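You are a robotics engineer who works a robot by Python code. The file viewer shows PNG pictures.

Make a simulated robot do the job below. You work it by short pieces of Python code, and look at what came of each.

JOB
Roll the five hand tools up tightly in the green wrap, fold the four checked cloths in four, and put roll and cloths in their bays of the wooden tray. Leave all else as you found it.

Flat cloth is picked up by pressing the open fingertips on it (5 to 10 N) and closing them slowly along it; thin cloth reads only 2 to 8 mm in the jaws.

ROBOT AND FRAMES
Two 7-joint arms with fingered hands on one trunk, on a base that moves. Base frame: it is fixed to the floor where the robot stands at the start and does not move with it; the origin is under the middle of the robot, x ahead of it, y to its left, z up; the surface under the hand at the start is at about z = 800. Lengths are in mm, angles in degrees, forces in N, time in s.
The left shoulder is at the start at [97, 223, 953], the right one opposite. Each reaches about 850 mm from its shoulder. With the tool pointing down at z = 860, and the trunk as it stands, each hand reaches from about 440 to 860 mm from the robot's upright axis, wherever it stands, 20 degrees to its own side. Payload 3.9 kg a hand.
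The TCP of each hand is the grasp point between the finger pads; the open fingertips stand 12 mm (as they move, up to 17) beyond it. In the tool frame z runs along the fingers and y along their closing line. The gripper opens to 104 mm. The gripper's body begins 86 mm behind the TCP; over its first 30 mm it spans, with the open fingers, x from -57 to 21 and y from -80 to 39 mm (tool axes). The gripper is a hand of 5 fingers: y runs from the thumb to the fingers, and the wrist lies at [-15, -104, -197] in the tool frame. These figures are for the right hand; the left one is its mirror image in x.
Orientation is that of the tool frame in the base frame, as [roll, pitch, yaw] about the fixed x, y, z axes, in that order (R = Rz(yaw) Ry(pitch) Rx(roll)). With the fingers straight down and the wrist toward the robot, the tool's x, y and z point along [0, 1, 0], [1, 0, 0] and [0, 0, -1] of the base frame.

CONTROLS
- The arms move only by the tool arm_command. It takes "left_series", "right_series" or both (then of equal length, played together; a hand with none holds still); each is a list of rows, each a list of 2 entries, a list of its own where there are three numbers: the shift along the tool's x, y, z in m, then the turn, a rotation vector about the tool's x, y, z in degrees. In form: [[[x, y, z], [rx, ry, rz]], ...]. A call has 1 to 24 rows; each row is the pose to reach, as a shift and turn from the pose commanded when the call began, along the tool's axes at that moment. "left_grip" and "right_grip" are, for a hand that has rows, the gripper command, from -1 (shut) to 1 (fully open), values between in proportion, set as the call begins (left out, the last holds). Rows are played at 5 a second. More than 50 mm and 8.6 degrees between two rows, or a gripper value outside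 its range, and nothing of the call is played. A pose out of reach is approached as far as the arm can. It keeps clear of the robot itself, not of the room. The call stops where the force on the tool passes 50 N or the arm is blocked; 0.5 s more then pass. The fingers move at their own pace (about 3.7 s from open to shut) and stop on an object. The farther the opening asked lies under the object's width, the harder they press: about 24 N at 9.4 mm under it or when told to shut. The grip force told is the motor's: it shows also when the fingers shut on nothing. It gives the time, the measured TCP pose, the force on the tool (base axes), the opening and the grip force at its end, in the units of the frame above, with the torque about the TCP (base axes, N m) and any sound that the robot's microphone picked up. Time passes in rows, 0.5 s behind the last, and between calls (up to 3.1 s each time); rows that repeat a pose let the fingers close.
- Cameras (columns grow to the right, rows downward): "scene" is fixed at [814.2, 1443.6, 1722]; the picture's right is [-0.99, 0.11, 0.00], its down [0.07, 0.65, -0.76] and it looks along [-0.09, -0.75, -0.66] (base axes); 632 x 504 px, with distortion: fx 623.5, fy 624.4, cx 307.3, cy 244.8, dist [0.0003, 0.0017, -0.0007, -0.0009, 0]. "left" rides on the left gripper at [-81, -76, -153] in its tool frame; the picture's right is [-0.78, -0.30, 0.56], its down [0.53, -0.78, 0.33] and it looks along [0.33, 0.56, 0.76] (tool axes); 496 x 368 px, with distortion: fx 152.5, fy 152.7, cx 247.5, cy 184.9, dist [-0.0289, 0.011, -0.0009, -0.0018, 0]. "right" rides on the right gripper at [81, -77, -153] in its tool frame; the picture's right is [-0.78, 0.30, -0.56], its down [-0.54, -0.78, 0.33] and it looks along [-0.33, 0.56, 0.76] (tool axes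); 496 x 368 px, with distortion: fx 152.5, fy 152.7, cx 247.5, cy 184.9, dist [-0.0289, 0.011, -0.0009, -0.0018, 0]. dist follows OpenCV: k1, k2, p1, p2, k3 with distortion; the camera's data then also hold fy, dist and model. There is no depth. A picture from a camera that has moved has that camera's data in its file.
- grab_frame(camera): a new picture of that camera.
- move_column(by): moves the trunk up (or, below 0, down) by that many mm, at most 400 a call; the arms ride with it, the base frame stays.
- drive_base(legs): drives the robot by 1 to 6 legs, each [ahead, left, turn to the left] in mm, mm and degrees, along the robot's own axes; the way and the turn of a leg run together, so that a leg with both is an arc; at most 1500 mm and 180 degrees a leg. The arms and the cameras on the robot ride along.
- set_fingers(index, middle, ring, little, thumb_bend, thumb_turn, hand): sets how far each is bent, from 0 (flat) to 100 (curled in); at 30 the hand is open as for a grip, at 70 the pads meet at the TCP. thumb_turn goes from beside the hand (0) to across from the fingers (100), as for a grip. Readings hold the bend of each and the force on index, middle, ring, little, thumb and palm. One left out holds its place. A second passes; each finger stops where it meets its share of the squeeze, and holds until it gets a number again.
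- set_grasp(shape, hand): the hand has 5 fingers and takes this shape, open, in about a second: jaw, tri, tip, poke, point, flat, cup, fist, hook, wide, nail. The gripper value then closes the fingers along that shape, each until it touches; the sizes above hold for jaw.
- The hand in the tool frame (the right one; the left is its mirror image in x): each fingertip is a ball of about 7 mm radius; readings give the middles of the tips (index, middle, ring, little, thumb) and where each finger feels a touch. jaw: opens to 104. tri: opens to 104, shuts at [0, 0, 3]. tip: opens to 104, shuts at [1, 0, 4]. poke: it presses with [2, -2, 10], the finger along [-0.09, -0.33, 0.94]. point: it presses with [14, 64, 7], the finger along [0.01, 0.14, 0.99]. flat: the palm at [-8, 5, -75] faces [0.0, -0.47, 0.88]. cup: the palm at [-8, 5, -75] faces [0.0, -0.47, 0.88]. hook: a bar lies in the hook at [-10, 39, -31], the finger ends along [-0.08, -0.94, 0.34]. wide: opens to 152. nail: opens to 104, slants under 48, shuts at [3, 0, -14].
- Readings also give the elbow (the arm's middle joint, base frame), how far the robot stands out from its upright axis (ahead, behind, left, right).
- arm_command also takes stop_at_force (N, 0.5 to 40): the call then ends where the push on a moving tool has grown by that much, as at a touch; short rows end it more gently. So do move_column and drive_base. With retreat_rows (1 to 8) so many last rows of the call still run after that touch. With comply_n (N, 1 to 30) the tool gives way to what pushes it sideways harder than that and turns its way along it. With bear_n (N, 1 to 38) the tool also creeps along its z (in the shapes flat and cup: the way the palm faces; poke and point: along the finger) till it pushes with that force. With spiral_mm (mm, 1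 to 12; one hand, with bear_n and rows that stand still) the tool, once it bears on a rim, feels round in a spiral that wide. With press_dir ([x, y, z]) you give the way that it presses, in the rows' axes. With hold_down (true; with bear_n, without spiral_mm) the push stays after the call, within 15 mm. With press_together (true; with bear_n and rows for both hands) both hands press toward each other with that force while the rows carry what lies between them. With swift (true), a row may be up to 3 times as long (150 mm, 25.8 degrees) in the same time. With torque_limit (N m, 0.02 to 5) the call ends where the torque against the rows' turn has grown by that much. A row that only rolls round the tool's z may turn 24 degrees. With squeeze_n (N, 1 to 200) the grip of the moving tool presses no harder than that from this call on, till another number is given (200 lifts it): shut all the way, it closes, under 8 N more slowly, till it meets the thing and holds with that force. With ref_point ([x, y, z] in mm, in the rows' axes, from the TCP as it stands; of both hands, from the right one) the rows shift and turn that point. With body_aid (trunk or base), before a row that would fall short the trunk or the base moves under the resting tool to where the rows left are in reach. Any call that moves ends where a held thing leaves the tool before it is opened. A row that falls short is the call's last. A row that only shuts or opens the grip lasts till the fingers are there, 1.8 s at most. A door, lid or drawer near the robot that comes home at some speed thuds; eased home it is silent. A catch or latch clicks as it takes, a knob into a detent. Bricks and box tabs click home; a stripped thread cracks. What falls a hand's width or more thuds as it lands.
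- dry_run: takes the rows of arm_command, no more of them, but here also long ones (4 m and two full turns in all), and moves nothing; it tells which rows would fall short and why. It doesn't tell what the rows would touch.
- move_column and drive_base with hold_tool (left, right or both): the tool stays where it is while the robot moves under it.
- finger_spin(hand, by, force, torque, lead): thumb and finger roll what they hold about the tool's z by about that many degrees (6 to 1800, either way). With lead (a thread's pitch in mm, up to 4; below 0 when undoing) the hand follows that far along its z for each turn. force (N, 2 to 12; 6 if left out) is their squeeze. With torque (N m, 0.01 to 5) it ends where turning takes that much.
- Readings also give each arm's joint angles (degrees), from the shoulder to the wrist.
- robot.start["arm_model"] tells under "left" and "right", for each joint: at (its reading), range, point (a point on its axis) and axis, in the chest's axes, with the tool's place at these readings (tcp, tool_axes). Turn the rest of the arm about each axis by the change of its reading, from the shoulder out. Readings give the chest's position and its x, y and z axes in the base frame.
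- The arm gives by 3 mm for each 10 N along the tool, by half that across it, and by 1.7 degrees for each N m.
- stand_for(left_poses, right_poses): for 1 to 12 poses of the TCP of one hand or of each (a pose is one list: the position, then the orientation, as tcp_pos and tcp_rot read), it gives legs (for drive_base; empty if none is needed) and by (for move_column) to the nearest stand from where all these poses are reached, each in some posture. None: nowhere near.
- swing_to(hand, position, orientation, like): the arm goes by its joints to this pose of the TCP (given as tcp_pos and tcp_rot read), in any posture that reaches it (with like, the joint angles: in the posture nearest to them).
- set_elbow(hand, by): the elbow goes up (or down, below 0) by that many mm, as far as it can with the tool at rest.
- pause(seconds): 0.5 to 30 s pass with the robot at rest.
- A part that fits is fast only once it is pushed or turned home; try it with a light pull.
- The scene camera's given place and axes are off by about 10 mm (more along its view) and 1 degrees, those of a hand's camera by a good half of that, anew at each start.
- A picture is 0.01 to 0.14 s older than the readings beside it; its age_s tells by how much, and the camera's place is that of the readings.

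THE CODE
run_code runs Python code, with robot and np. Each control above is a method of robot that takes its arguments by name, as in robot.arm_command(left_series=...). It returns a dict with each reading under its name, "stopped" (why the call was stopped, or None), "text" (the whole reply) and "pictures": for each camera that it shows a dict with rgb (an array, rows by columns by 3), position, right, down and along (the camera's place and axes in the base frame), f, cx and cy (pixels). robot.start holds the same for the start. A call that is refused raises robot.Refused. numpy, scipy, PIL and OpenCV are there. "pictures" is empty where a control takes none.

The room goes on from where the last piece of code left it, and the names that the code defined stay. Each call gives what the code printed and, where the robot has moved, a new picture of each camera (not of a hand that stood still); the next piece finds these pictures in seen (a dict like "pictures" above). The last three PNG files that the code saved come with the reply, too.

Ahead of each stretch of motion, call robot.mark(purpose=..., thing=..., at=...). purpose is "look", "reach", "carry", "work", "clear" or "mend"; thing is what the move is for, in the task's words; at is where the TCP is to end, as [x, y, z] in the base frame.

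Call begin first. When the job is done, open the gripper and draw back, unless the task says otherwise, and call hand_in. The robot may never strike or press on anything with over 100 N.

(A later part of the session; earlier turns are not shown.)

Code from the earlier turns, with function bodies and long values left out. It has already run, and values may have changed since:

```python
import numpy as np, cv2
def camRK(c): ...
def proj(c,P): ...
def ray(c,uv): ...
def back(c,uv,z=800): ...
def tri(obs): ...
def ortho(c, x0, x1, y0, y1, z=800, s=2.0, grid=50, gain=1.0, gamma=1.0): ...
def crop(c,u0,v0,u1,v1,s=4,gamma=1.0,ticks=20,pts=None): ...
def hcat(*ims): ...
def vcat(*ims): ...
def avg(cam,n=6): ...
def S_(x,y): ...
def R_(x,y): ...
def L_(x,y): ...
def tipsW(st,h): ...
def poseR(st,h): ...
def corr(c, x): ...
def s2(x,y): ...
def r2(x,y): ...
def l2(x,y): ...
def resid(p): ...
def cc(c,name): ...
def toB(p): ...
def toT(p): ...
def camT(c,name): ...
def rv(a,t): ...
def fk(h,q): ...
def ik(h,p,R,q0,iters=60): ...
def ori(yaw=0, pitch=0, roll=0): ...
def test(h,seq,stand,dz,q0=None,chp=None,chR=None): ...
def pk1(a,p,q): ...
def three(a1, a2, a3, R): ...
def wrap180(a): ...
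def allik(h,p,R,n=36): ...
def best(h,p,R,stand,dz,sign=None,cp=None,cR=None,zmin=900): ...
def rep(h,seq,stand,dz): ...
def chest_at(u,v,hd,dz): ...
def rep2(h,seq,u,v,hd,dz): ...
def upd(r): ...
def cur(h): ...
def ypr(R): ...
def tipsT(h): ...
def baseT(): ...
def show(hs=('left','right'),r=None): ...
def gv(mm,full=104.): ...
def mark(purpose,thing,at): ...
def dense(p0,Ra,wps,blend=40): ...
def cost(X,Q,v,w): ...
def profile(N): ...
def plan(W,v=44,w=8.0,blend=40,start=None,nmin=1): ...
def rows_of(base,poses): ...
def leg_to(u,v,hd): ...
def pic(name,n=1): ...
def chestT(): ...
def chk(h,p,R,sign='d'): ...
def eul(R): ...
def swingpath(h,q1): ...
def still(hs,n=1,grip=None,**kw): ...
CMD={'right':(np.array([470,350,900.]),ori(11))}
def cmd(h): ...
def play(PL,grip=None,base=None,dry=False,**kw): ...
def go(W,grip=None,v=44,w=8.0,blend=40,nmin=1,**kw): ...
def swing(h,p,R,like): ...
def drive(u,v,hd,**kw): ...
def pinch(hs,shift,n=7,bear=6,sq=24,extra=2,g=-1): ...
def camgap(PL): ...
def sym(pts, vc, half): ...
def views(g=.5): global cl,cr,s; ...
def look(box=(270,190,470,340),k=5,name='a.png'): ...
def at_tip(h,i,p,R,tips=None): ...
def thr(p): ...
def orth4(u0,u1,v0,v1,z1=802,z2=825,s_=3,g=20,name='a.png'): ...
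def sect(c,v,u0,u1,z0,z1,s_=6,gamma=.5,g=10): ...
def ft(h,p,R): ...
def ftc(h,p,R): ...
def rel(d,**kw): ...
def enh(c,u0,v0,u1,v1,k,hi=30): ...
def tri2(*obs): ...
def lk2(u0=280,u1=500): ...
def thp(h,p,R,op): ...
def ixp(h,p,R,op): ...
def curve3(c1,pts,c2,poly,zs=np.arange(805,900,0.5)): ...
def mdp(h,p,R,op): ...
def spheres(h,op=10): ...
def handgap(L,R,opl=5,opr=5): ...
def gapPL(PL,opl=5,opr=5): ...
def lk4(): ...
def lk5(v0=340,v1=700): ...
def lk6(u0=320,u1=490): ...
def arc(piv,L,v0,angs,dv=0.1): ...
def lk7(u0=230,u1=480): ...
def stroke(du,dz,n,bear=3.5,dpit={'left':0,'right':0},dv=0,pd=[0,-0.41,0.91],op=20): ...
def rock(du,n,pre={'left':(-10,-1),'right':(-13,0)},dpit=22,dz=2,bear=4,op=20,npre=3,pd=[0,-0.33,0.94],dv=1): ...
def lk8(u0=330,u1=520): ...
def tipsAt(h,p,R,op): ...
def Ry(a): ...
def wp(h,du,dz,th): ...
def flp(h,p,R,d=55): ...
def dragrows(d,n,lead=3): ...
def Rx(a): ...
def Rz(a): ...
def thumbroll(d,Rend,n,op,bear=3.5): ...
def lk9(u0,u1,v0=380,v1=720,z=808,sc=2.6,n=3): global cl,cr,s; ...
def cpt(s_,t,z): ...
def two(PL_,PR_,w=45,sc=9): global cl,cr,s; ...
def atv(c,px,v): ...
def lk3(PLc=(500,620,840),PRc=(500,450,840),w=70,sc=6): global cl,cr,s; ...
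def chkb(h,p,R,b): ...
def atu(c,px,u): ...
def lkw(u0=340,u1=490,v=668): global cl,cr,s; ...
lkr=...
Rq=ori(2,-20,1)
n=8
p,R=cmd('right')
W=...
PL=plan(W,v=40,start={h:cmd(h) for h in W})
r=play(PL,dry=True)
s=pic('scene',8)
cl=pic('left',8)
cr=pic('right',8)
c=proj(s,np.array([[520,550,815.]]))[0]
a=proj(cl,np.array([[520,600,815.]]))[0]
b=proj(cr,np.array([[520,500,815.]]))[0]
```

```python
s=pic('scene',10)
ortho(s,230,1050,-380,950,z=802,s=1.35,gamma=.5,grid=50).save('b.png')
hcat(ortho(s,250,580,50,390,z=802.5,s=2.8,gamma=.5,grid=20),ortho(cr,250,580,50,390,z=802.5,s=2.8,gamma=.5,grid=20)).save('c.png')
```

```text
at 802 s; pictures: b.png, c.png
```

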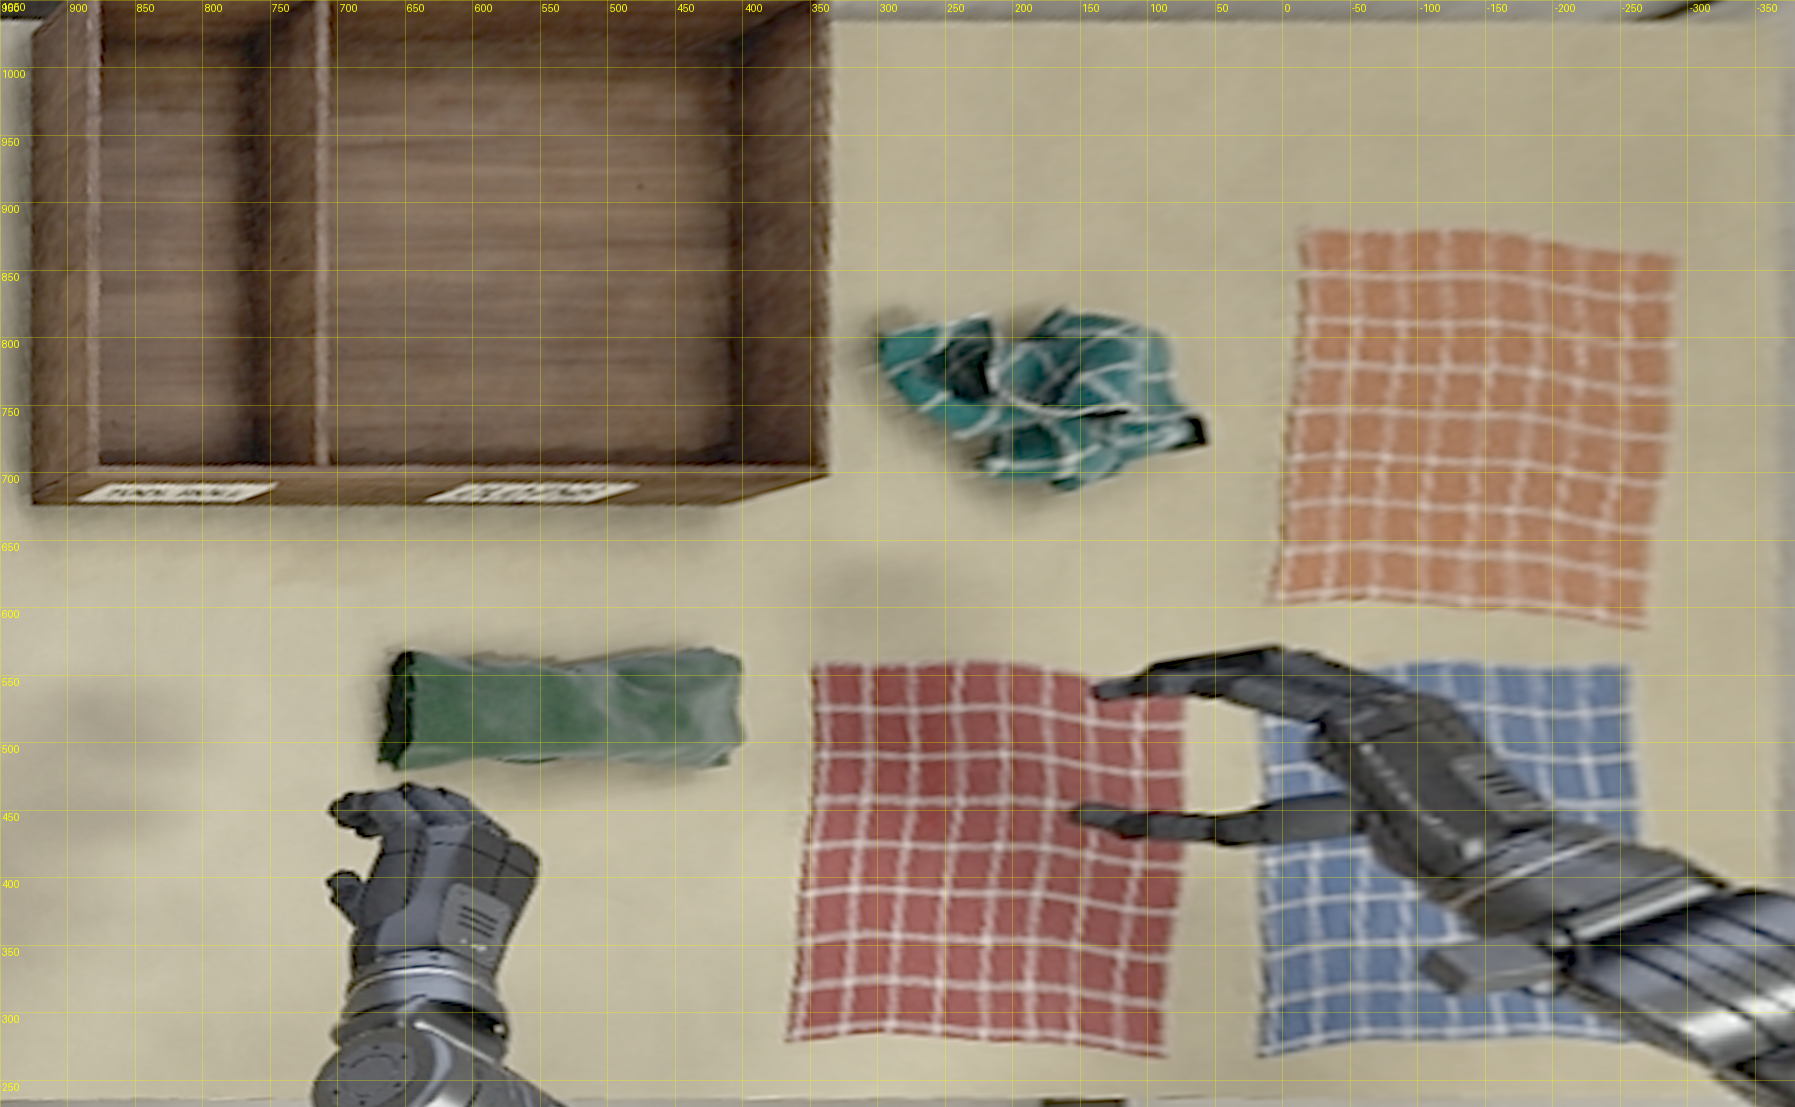

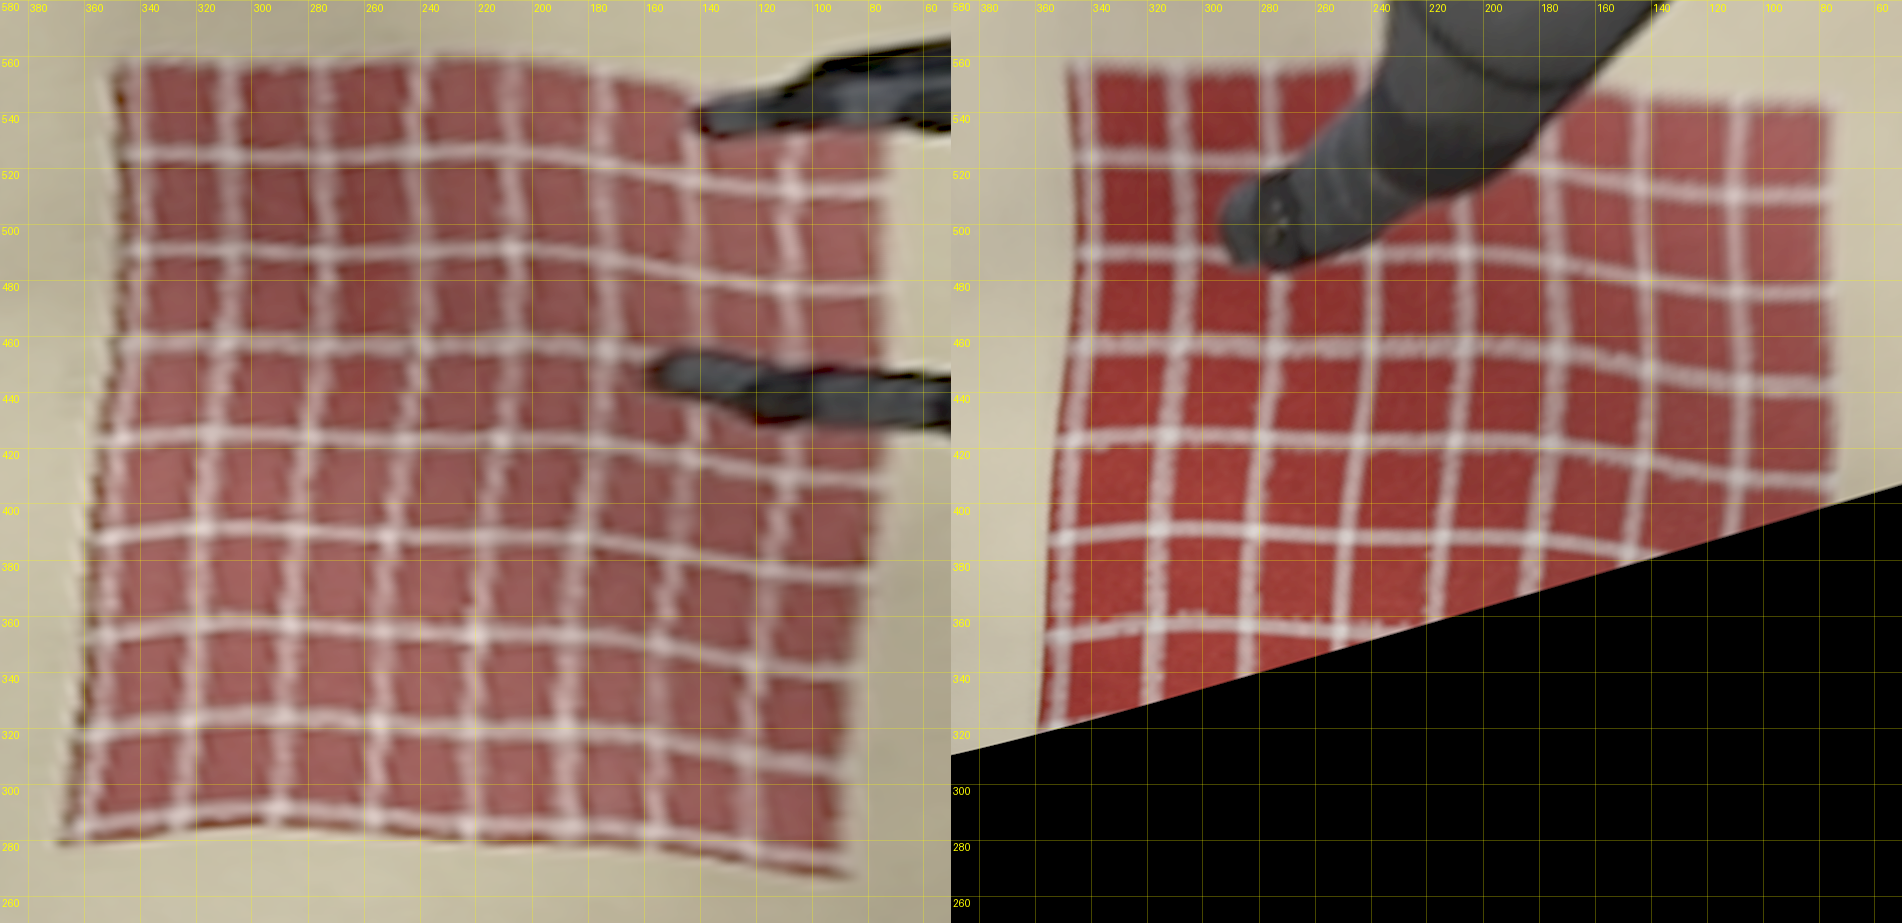

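```python
def gotoT(b,poses,grip=None,v=44,via=None):
    """move the arms to where they must be relative to the base, then drive there (same heading)"""
    b0=baseT(); dth=b0[2]-b[2]
    W={}
    for h,(p,R) in poses.items():
        q=Rz(dth)@(np.array(p,float)-np.array([b[0],b[1],0.]))+np.array([b0[0],b0[1],0.])
        W[h]=(via[h] if via and h in via else [])+[(q,Rz(dth)@R)]
    PL=plan(W,v=v,start={h:cmd(h) for h in W}); print('gap',gapPL(PL,40,40)); r=play(PL,dry=True)
    if 'every row is in reach' not in r['text']: return False
    play(PL,grip=grip); drive(*b); return True
RfL=ori(-2.7,-1,0); RfR=ori(-2.7,-1,0)
gL=np.array([417.5,334,813.]); gR=np.array([406,95,813.])
print(handgap((gL,RfL),(gR,RfR),38,38))
print(chkb('left',(452,215,813),ori(-92,-1,0),(-100,215,0)),chkb('left',(452,215,960),ori(-92,-1,0),(-100,215,0)))
mark('reach','pinch the red checked cloth at its centre line',gL+[0,0,50])
ok=gotoT((-100,215,0),{'left':(gL+[0,0,62],RfL),'right':(gR+[0,0,62],RfR)},grip={'left':gv(38),'right':gv(38)})
def lkc(u0,u1,v0,v1,z=803,sc=2.4,cams='lrs'):
    global s,cl,cr
    s=pic('scene',6); cl=pic('left',5); cr=pic('right',5)
    ims=[ortho({'l':cl,'r':cr,'s':s}[k],u0,u1,v0,v1,z=z,s=sc,gamma=.5 if k!='l' else .42,grid=20) for k in cams]
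    c=proj(s,np.array([[(u0+u1)/2,(v0+v1)/2,z+30]],float))[0]
    cp=crop(s,int(c[0])-70,max(0,int(c[1])-60),int(c[0])+70,int(c[1])+50,s=6,gamma=.5,ticks=0)
    (vcat(hcat(ims[0],ims[1]),hcat(ims[2],cp)) if len(ims)==3 else vcat(hcat(*ims),cp)).save('a.png')
if ok: lkc(250,580,50,390)
```

```text
(np.float64(29.3), 34, 34)
(41, [86, 18, -94, 63, 117, -56, -59]) (42, [96, 20, -85, 67, 116, -69, -49])
gap (np.float64(29.3), 34, 34)
dry 6 every row is in reach
left fingertips at the last pose, as now bent (base frame): [[620.0, 506.0, 871.0], [626.0, 522.0, 871.0], [633.0, 536.0, 875.0], [639.0, 551.0, 887.0], [591.0, 523.0, 871.0]]
right fingertips at the last pose, as now bent (base frame): [[559.0, 286.0, 870.0], [552.0, 270.0, 870.0], [546.0, 255.0, 874.0], [542.0, 241.0, 886.0], [482.0, 309.0, 869.0]]
left T [417.5 679.  874.7] ypr [-3.1 -0.9 -0.1] F [ 0.3 -0.1  0. ] gap 37.4 gf 0.0 ff [0.1, 0.1, 0.1, 0.0, 0.0, 0.0] q [  45.   20.  -34.  112.   19. -101.   37.]
right T [402.2 440.8 872.7] ypr [-2.9 -1.2  0.2] F [-0.2 -0.6 -0.2] gap 38.1 gf 0.1 ff [0.0, 0.1, 0.0, 0.1, 0.1, 0.0] q [  97.   39. -102.  115.   48.  -75.   88.]
left T [418.8 347.1 874.3] ypr [-2.7 -0.9 -0.1] F [-0.  -0.3  0.1] gap 37.4 gf 0.1 ff [0.0, 0.0, 0.1, 0.0, 0.1, 0.0] q [  45.   20.  -34.  112.   19. -101.   37.]
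right T [405.6 108.5 873. ] ypr [-2.7 -1.1  0.2] F [-0.2 -0.4 -0.1] gap 38.1 gf 0.1 ff [0.0, 0.0, 0.0, 0.0, 0.1, 0.0] q [  97.   39. -101.  115.   48.  -75.   88.]
base [-98.4 230.1   0.1]
at 806 s; pictures: scene, right, left, a.png
```

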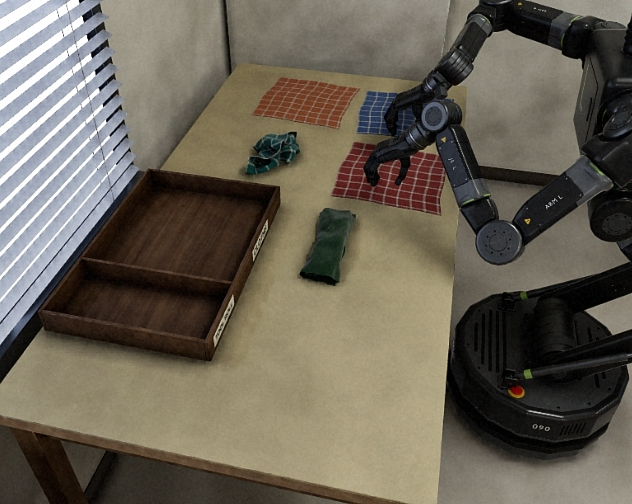

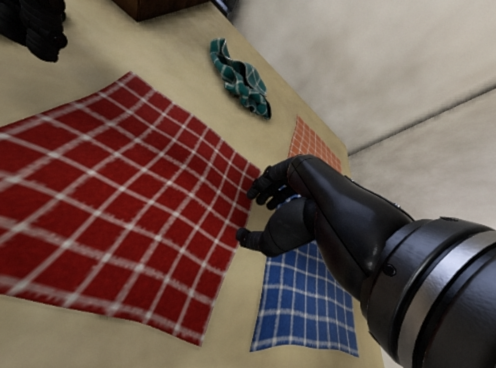

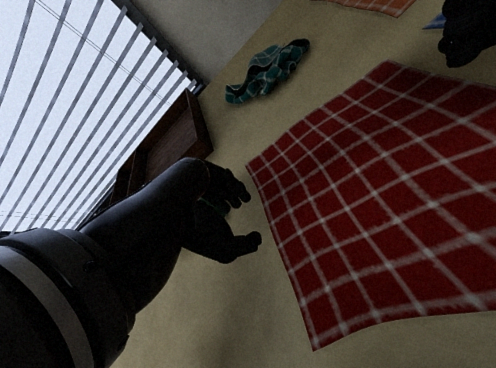

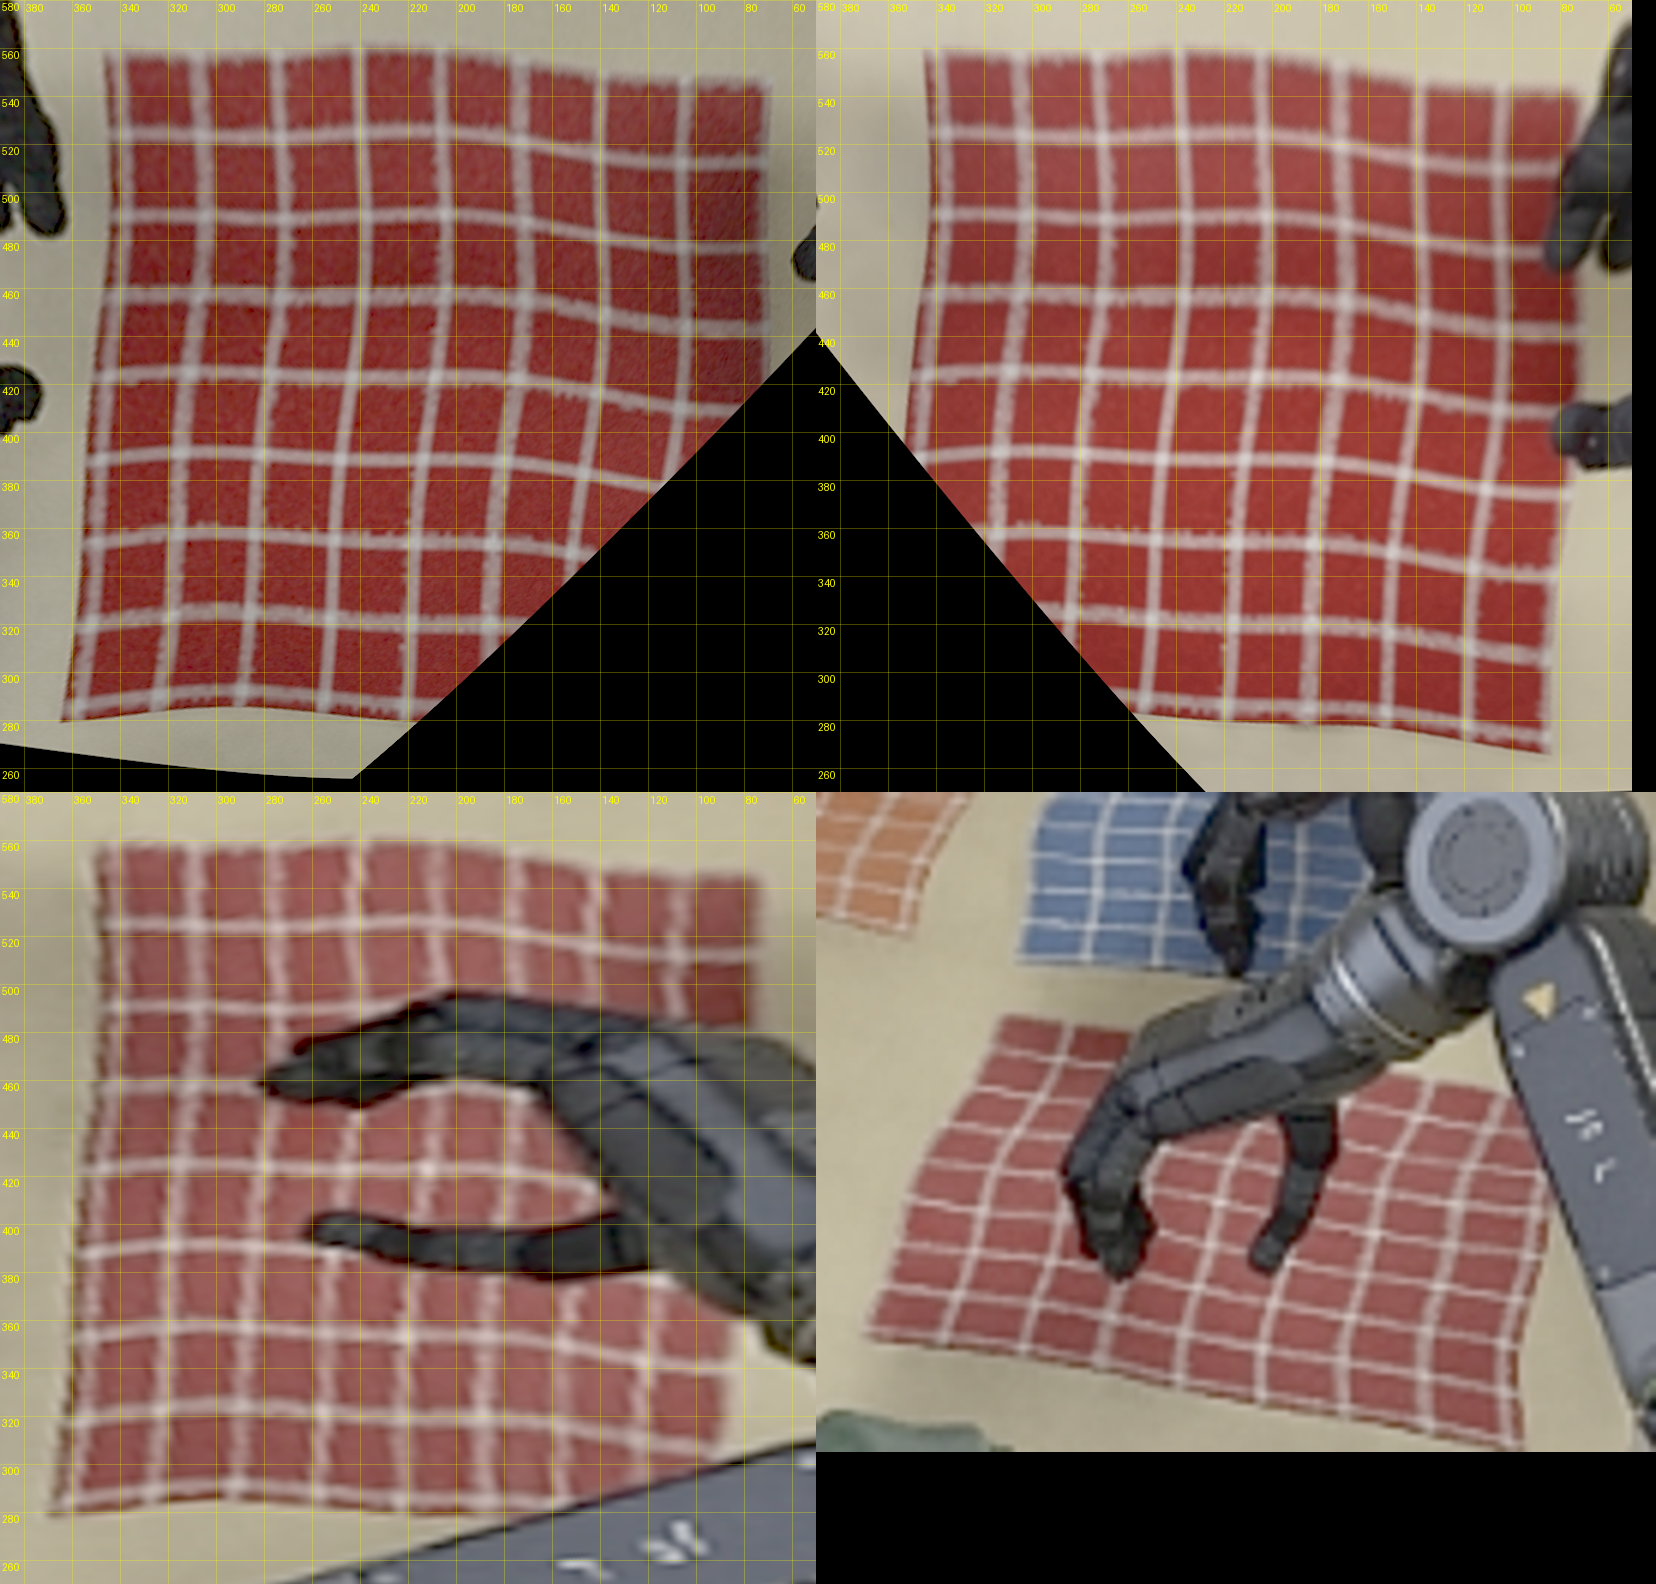

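```python
print(cur('left'), cur('right'))
```

```text
(array([418.8, 347.1, 874.3]), array([[ 0.,  1.,  0.],
       [ 1., -0., -0.],
       [-0.,  0., -1.]])) (array([405.6, 108.5, 873. ]), array([[ 0.,  1.,  0.],
       [ 1., -0.,  0.],
       [ 0.,  0., -1.]]))
at 806 s; pictures: none, as the robot has not moved
```

```python
lkc(240,600,30,400,z=803,sc=1.6)
s=pic('scene',6)
ortho(s,200,1050,-400,1150,z=803,s=0.9,gamma=.6,grid=100).save('b.png')
print(tipsT('left'),tipsT('right'))
```

```text
[[444.8 340.8 870.3]
 [445.5 357.  871.7]
 [446.6 372.  875.2]
 [449.3 389.1 886.8]
 [392.5 348.4 870.8]] [[432.1 113.2 869.4]
 [431.   96.8 869.4]
 [431.8  80.3 873.2]
 [431.8  64.6 885.4]
 [378.4 109.8 869. ]]
at 806 s; pictures: a.png, b.png
```

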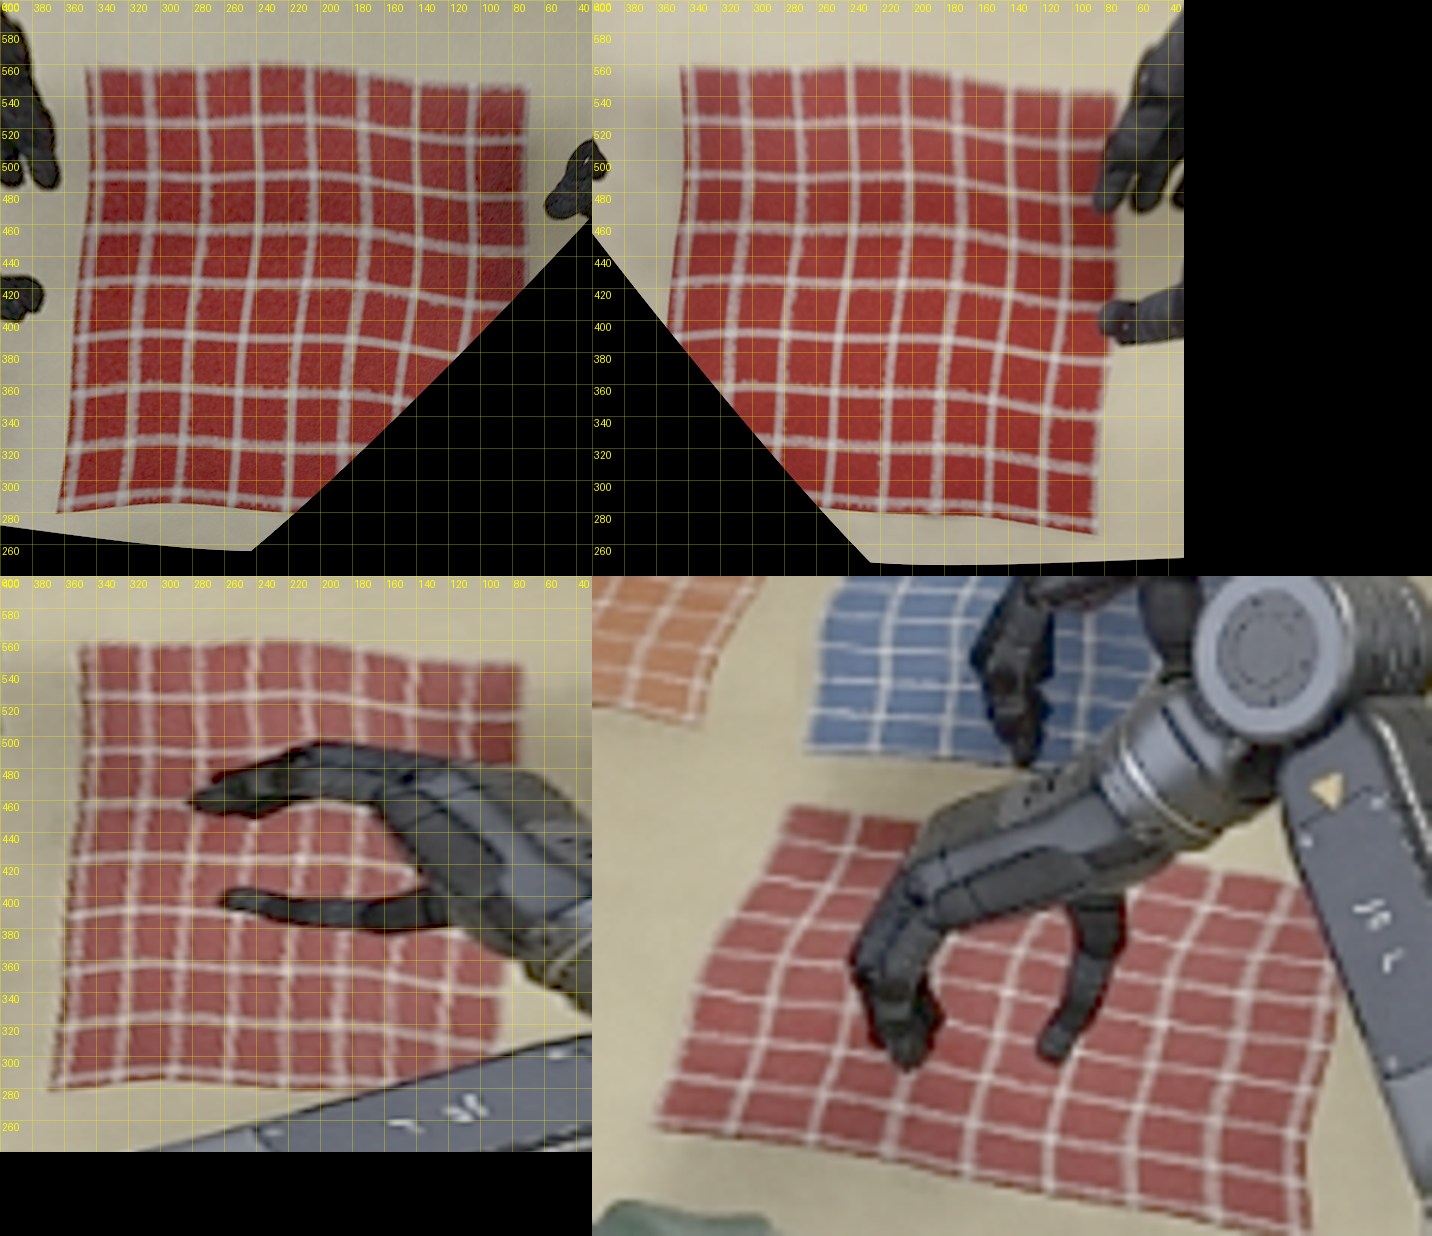

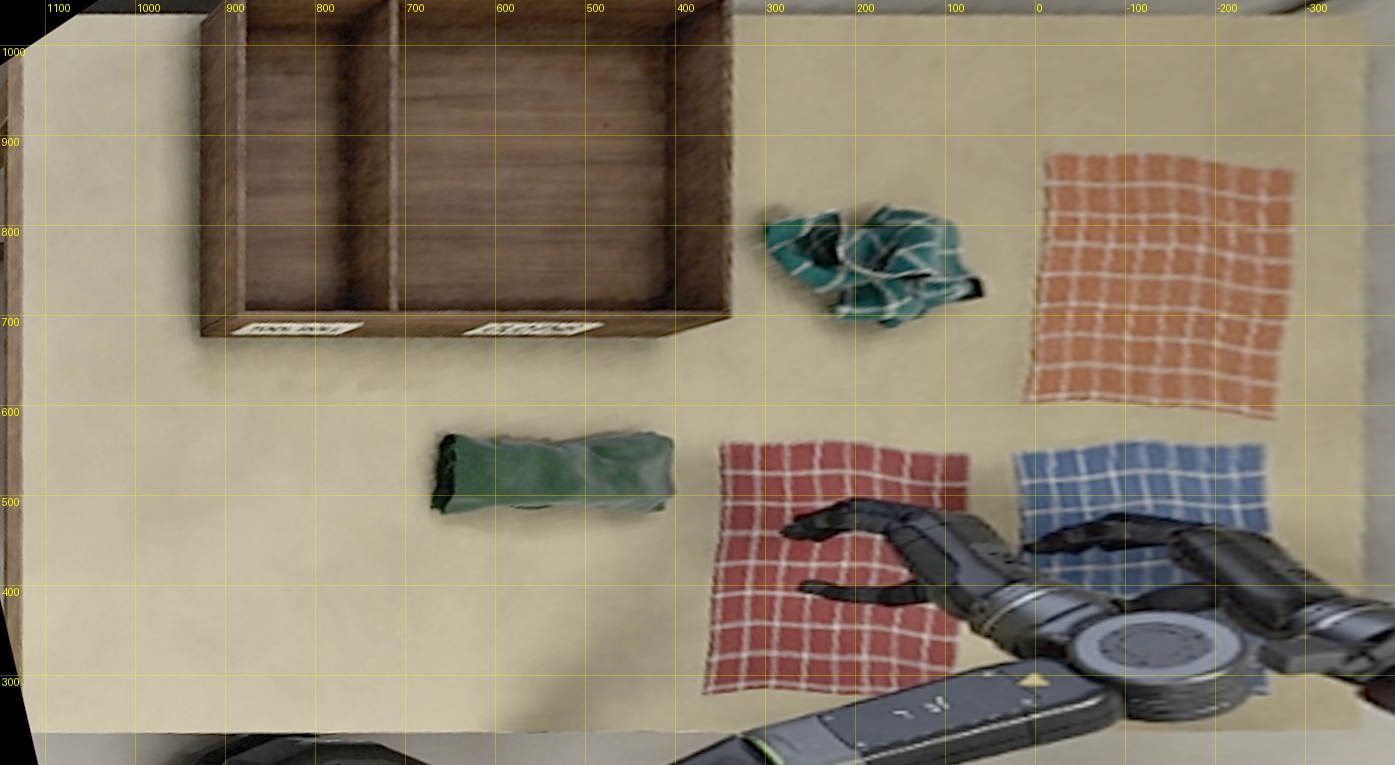

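```python
mark('reach','red checked cloth',[419.5,331,813])
go({'left':[(np.array([419.5,331,835.]),RfL),(np.array([419.5,331,813.5]),RfL)],'right':[(np.array([405.3,92,835.]),RfR),(np.array([405.3,92,813.5]),RfR)]},v=25,blend=15)
print(tipsT('left'),tipsT('right'))
mark('work','red checked cloth',[419.5,331,812])
r=still(['left','right'],3,bear_n=7); CMD.clear()
print(r['text'][:1500])
print(tipsT('left'),tipsT('right'))
```

```text
left T [419.1 331.1 813.7] ypr [-2.7 -0.9 -0.1] F [ 0.  -0.1  1.7] gap 37.4 gf 0.1 ff [0.0, 0.0, 0.0, 0.0, 0.0, 0.0] q [ 39.  19. -37. 108.  14. -92.  38.]
right T [404.8  91.9 813.7] ypr [-2.7 -1.1  0.1] F [ 0.1 -0.7 -0.2] gap 38.1 gf 0.1 ff [0.0, 0.1, 0.0, 0.0, 0.0, 0.0] q [  91.   40. -105.  113.   40.  -70.   90.]
[[445.1 324.8 809.7]
 [445.7 341.  811.1]
 [446.9 356.  814.6]
 [449.5 373.  826.2]
 [392.8 332.3 810.2]] [[431.2  96.7 810.1]
 [430.2  80.2 810.1]
 [431.   63.7 814. ]
 [430.9  48.1 826.2]
 [377.6  93.2 809.7]]
left T [418.8 331.1 813.4] ypr [-2.7 -0.8 -0.1] F [-0.3 -0.2  6.3] gap 39.2 gf 0.1 ff [0.0, 0.0, 0.1, 0.0, 0.0, 0.1] q [ 39.  19. -37. 108.  14. -92.  38.]
right T [405.2  92.7 812.8] ypr [-2.7 -1.   0.3] F [-1.  -0.9  7.2] gap 38.8 gf 0.0 ff [0.0, 0.0, 0.1, 0.1, 0.0, 0.0] q [  90.   40. -105.  112.   40.  -70.   89.]
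time_s: 808.2
left_tcp_pos: [500.6, 185.5, 813.4]
left_tcp_rot: [179.2, 0.1, 69.3]
left_wrist_force: [-0.4, -0.1, 6.3]
left_mean force: [0.03, -0.11, 4.24]
left_torque: [0.06, 0.19, 0.02]
left_finger_gap: 39.2
left_grip_force: 0.1
left_shape: jaw
left_bend: [56.0, 56.0, 55.0, 56.0, 55.0, 100.0]
left_finger forces: [0.0, 0.0, 0.1, 0.0, 0.0, 0.1]
left_fingertips: [[-5.1, 26.2, 4.4], [10.9, 25.3, 3.2], [26.2, 26.6, -0.5], [43.3, 28.6, -12.1], [0.0, -26.4, 3.1]]
left_joint angles: [39.2, 18.6, -37.2, 107.9, 13.8, -92.2, 38.1]
left_elbow: [288.0, 478.0, 867.0]
right_tcp_pos: [414.0, -37.0, 812.8]
right_tcp_rot: [179.0, -0.3, 69.3]
right_wrist_force: [-1.2, -0.6, 7.2]
right_mean force: [-0.76, -0.6, 5.01]
right_torque: [0.15, 0.15, 0.05]
right_finger_gap: 38.8
right_grip_force: 0.0
right_shape: jaw
right_bend: [56.0, 55.0, 55.0, 56.0, 55.0, 100.0]
right_finger forces: [0.0, 0.0, 0.1, 0.1, 0.0, 0.0]
right_fingertips: [[6.0, 26.1, 4.1], [-10.5, 25.8, 4.1], [-26.9, 27.5, 0.2], [-42.5, 28.4, -12.0], [-1.2, -27.0, 3.4]]
right_joint angles: [90.4, 40.2, -105.1, 112.4, 39.9, -69.7, 89.4]
right_elbow: [129.0, -244.0, 1092.0]
left joints allow a turn about the tool's z of: [210.0, -60.0]
right joints allow a turn about the tool's z of: [110.0, -50.0]
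trunk travel left (down, up): [-237.0, 154.0]
robot x, y, heading: [-22.6, 249.2, -17.9]
stands out: [580.0, 400.0, 390.0, 490.0]
chest position: [-28.1, 248.2, 1121.2]
chest axes: [[0.9477, -0.307, -0.0869], [0.3082, 0.9513, 0.0004], [0.0826, 
[[444.8 324.8 809.4]
 [444.6 340.8 810.5]
 [446.6 356.  814.2]
 [449.2 373.  825.8]
 [392.5 332.4 809.9]] [[431.6  97.5 809.2]
 [430.5  81.1 809.1]
 [431.4  64.6 812.9]
 [431.3  48.9 825.1]
 [378.2  92.8 808.9]]
at 808 s; pictures: scene, right, left
```

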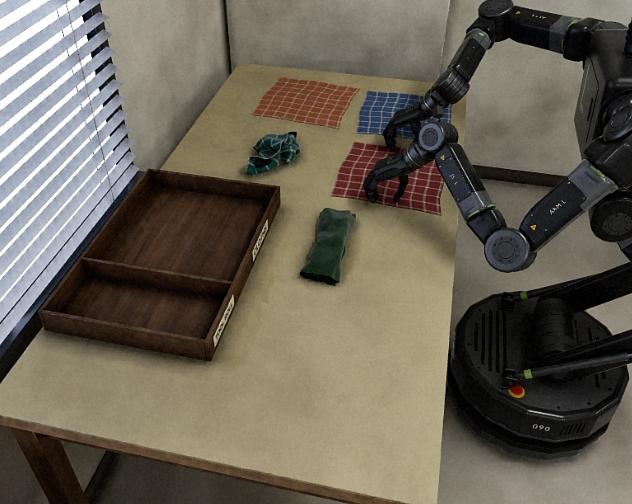

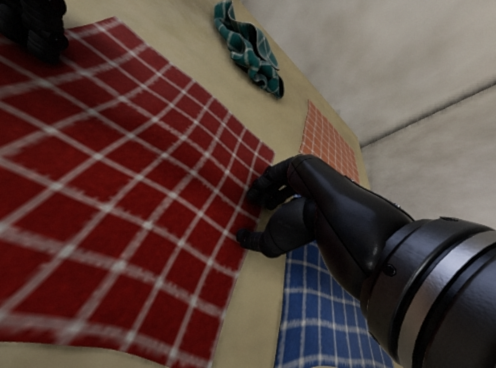

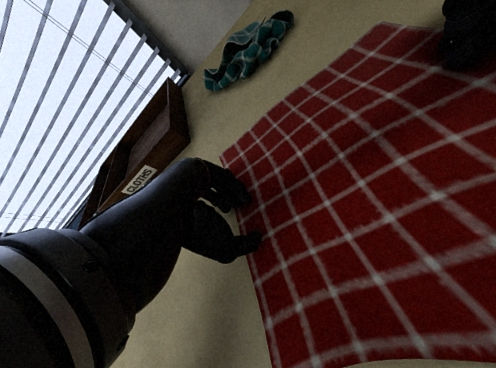

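```python
r=pinch(['left','right'],0,n=7,bear=7,sq=14,extra=2)
lkc(240,600,30,400,z=803,sc=1.6)
```

```text
left T [419.2 330.5 814.1] ypr [-2.8 -1.1 -0.1] F [ 0.4 -1.6  6.5] gap 0.0 gf 13.8 ff [0.0, 0.0, 0.0, 0.0, 0.0, 0.0] q [ 39.  19. -37. 108.  14. -92.  38.]
right T [405.   92.7 811.8] ypr [-2.7 -1.3  0.3] F [-1.2 -0.7  7.1] gap 0.0 gf 14.7 ff [0.0, 0.1, 0.0, 0.1, 0.1, 0.1] q [  90.   40. -105.  113.   39.  -70.   90.]
[[-4.7, 1.5, 3.4], [11.8, 0.1, 4.3], [26.7, 0.4, 0.9], [43.2, 1.6, -12.4], [2.4, -5.2, 1.9]]
[[6.0, 1.0, 3.3], [-11.1, 0.4, 2.2], [-26.8, 0.5, 0.0], [-42.6, 2.7, -12.0], [-1.7, -0.9, 1.2]]
at 812 s; pictures: scene, right, left, a.png
```

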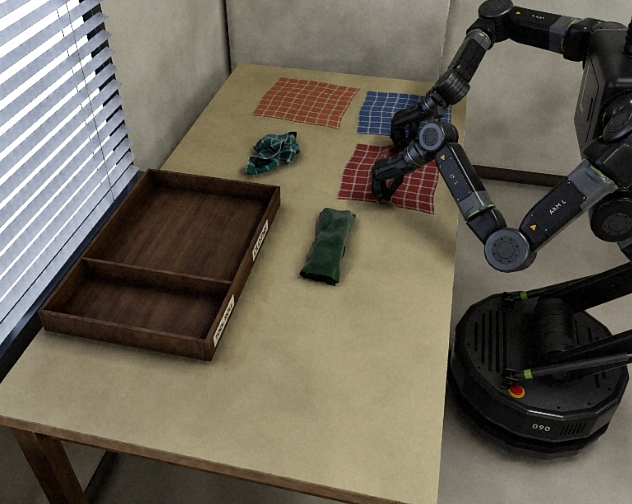

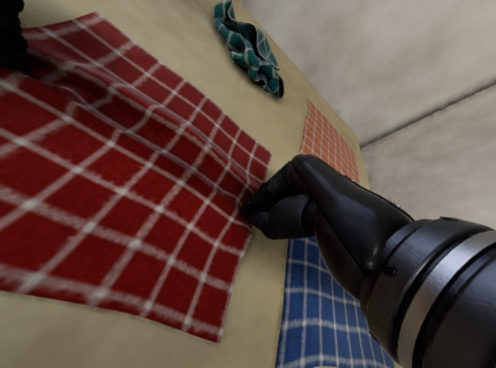

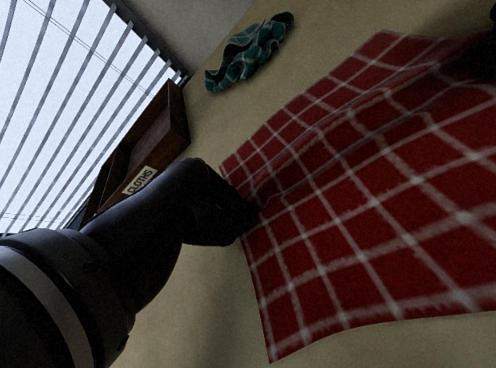

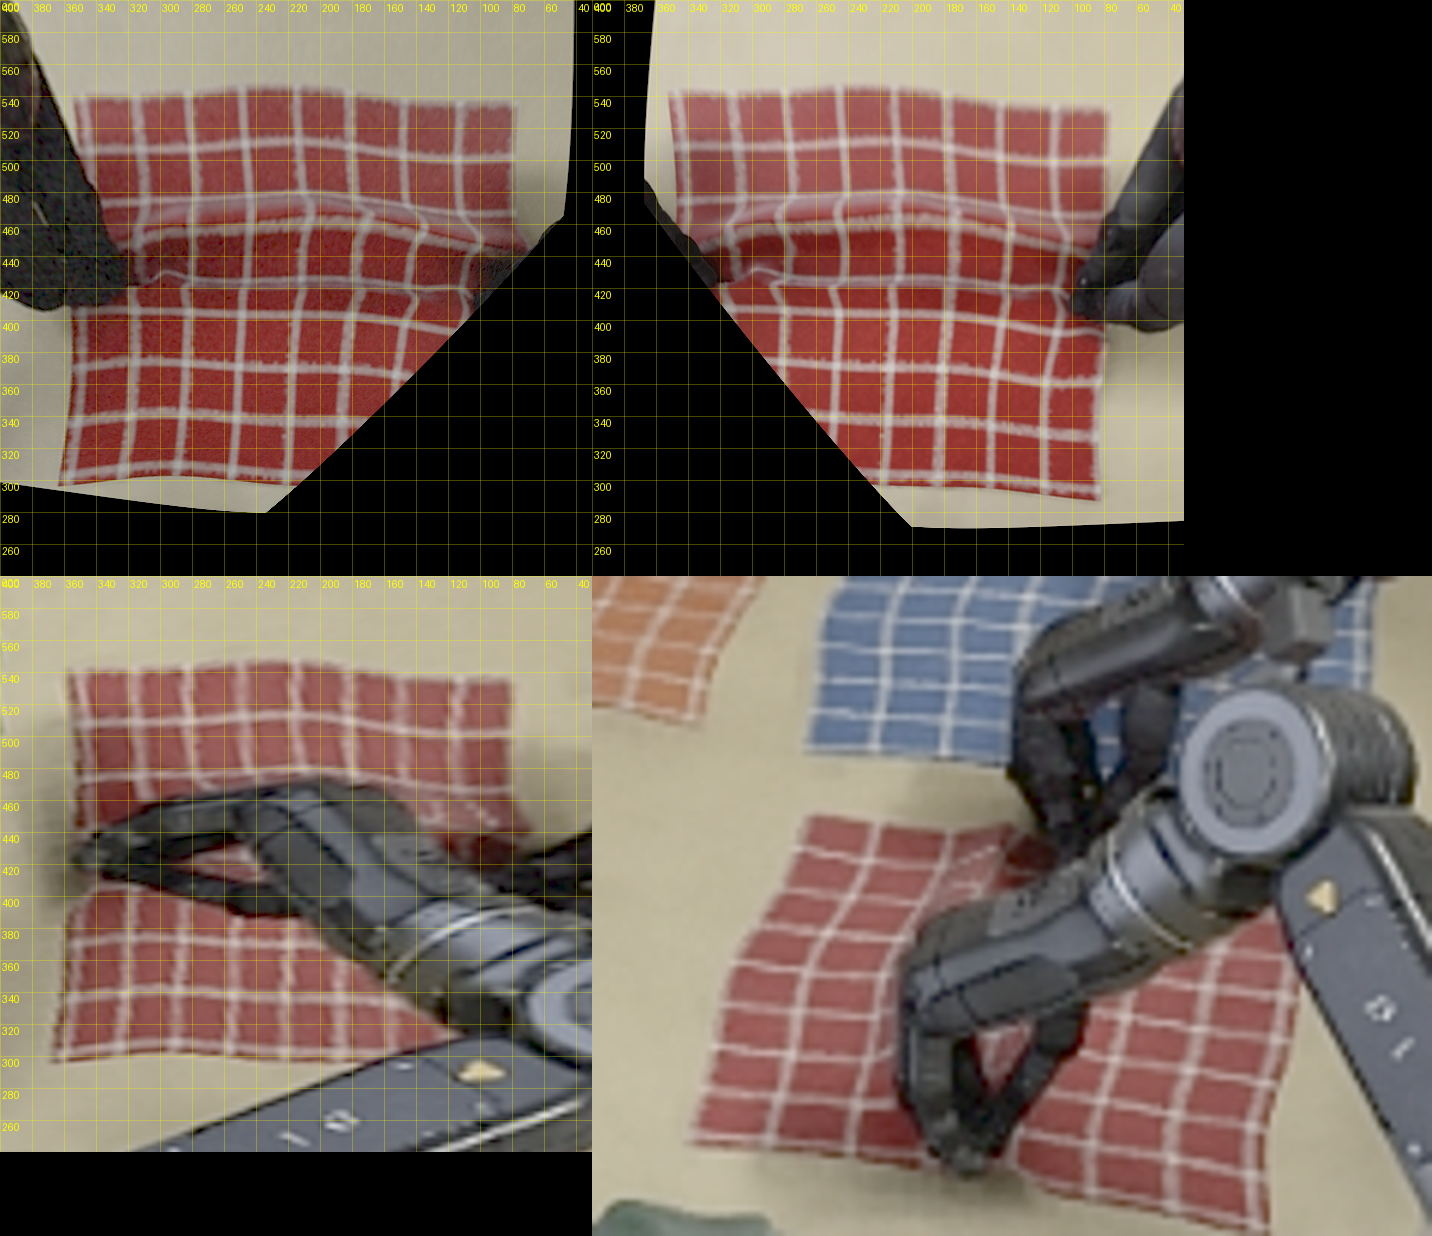

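```python
mark('work','red checked cloth',[450,331,880])
pl,_=cur('left'); pr,_=cur('right')
go({'left':[(np.array([420,331,850.]),RfL),(np.array([423,331,885.]),RfL)],'right':[(np.array([407,92,850.]),RfR),(np.array([414,92,885.]),RfR)]},v=16,blend=15)
views()
```

```text
left T [423.  331.1 880.4] ypr [-2.7 -0.9 -0.1] F [0.4 0.2 0.1] gap 0.0 gf 3.2 ff [0.1, 0.0, 0.0, 0.1, 0.0, 0.0] q [  46.   17.  -34.  110.   18. -102.   37.]
right T [414.6  92.  881.2] ypr [-2.7 -0.6 -0.4] F [-0.1 -0.3 -0.3] gap 0.0 gf 3.2 ff [0.0, 0.1, 0.0, 0.0, 0.0, 0.0] q [  98.   41. -101.  113.   50.  -74.   84.]
at 814 s; pictures: scene, right, left
```

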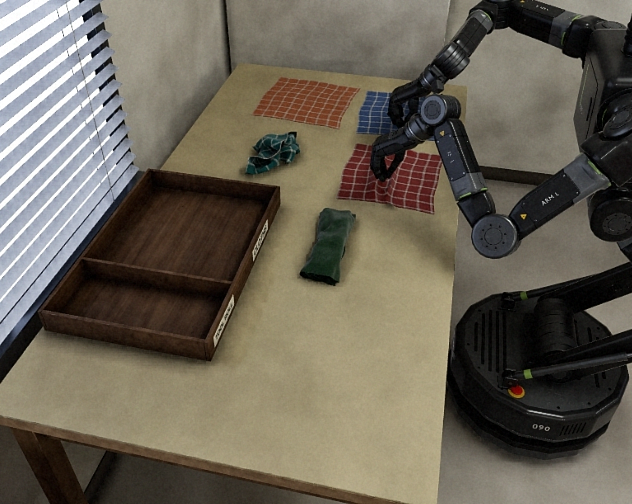

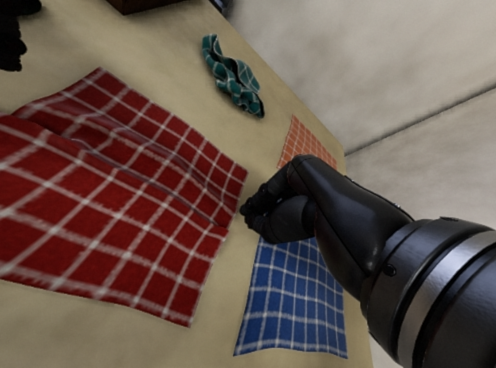

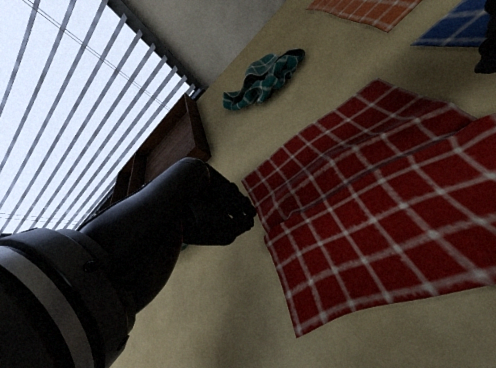

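```python
lkc(240,600,30,400,z=803,sc=1.6)
hcat(crop(cl,220,130,496,340,s=2.6,gamma=.45,ticks=0),crop(cr,0,60,280,340,s=2.6,gamma=.55,ticks=0)).save('b.png')
```

```text
at 814 s; pictures: a.png, b.png
```

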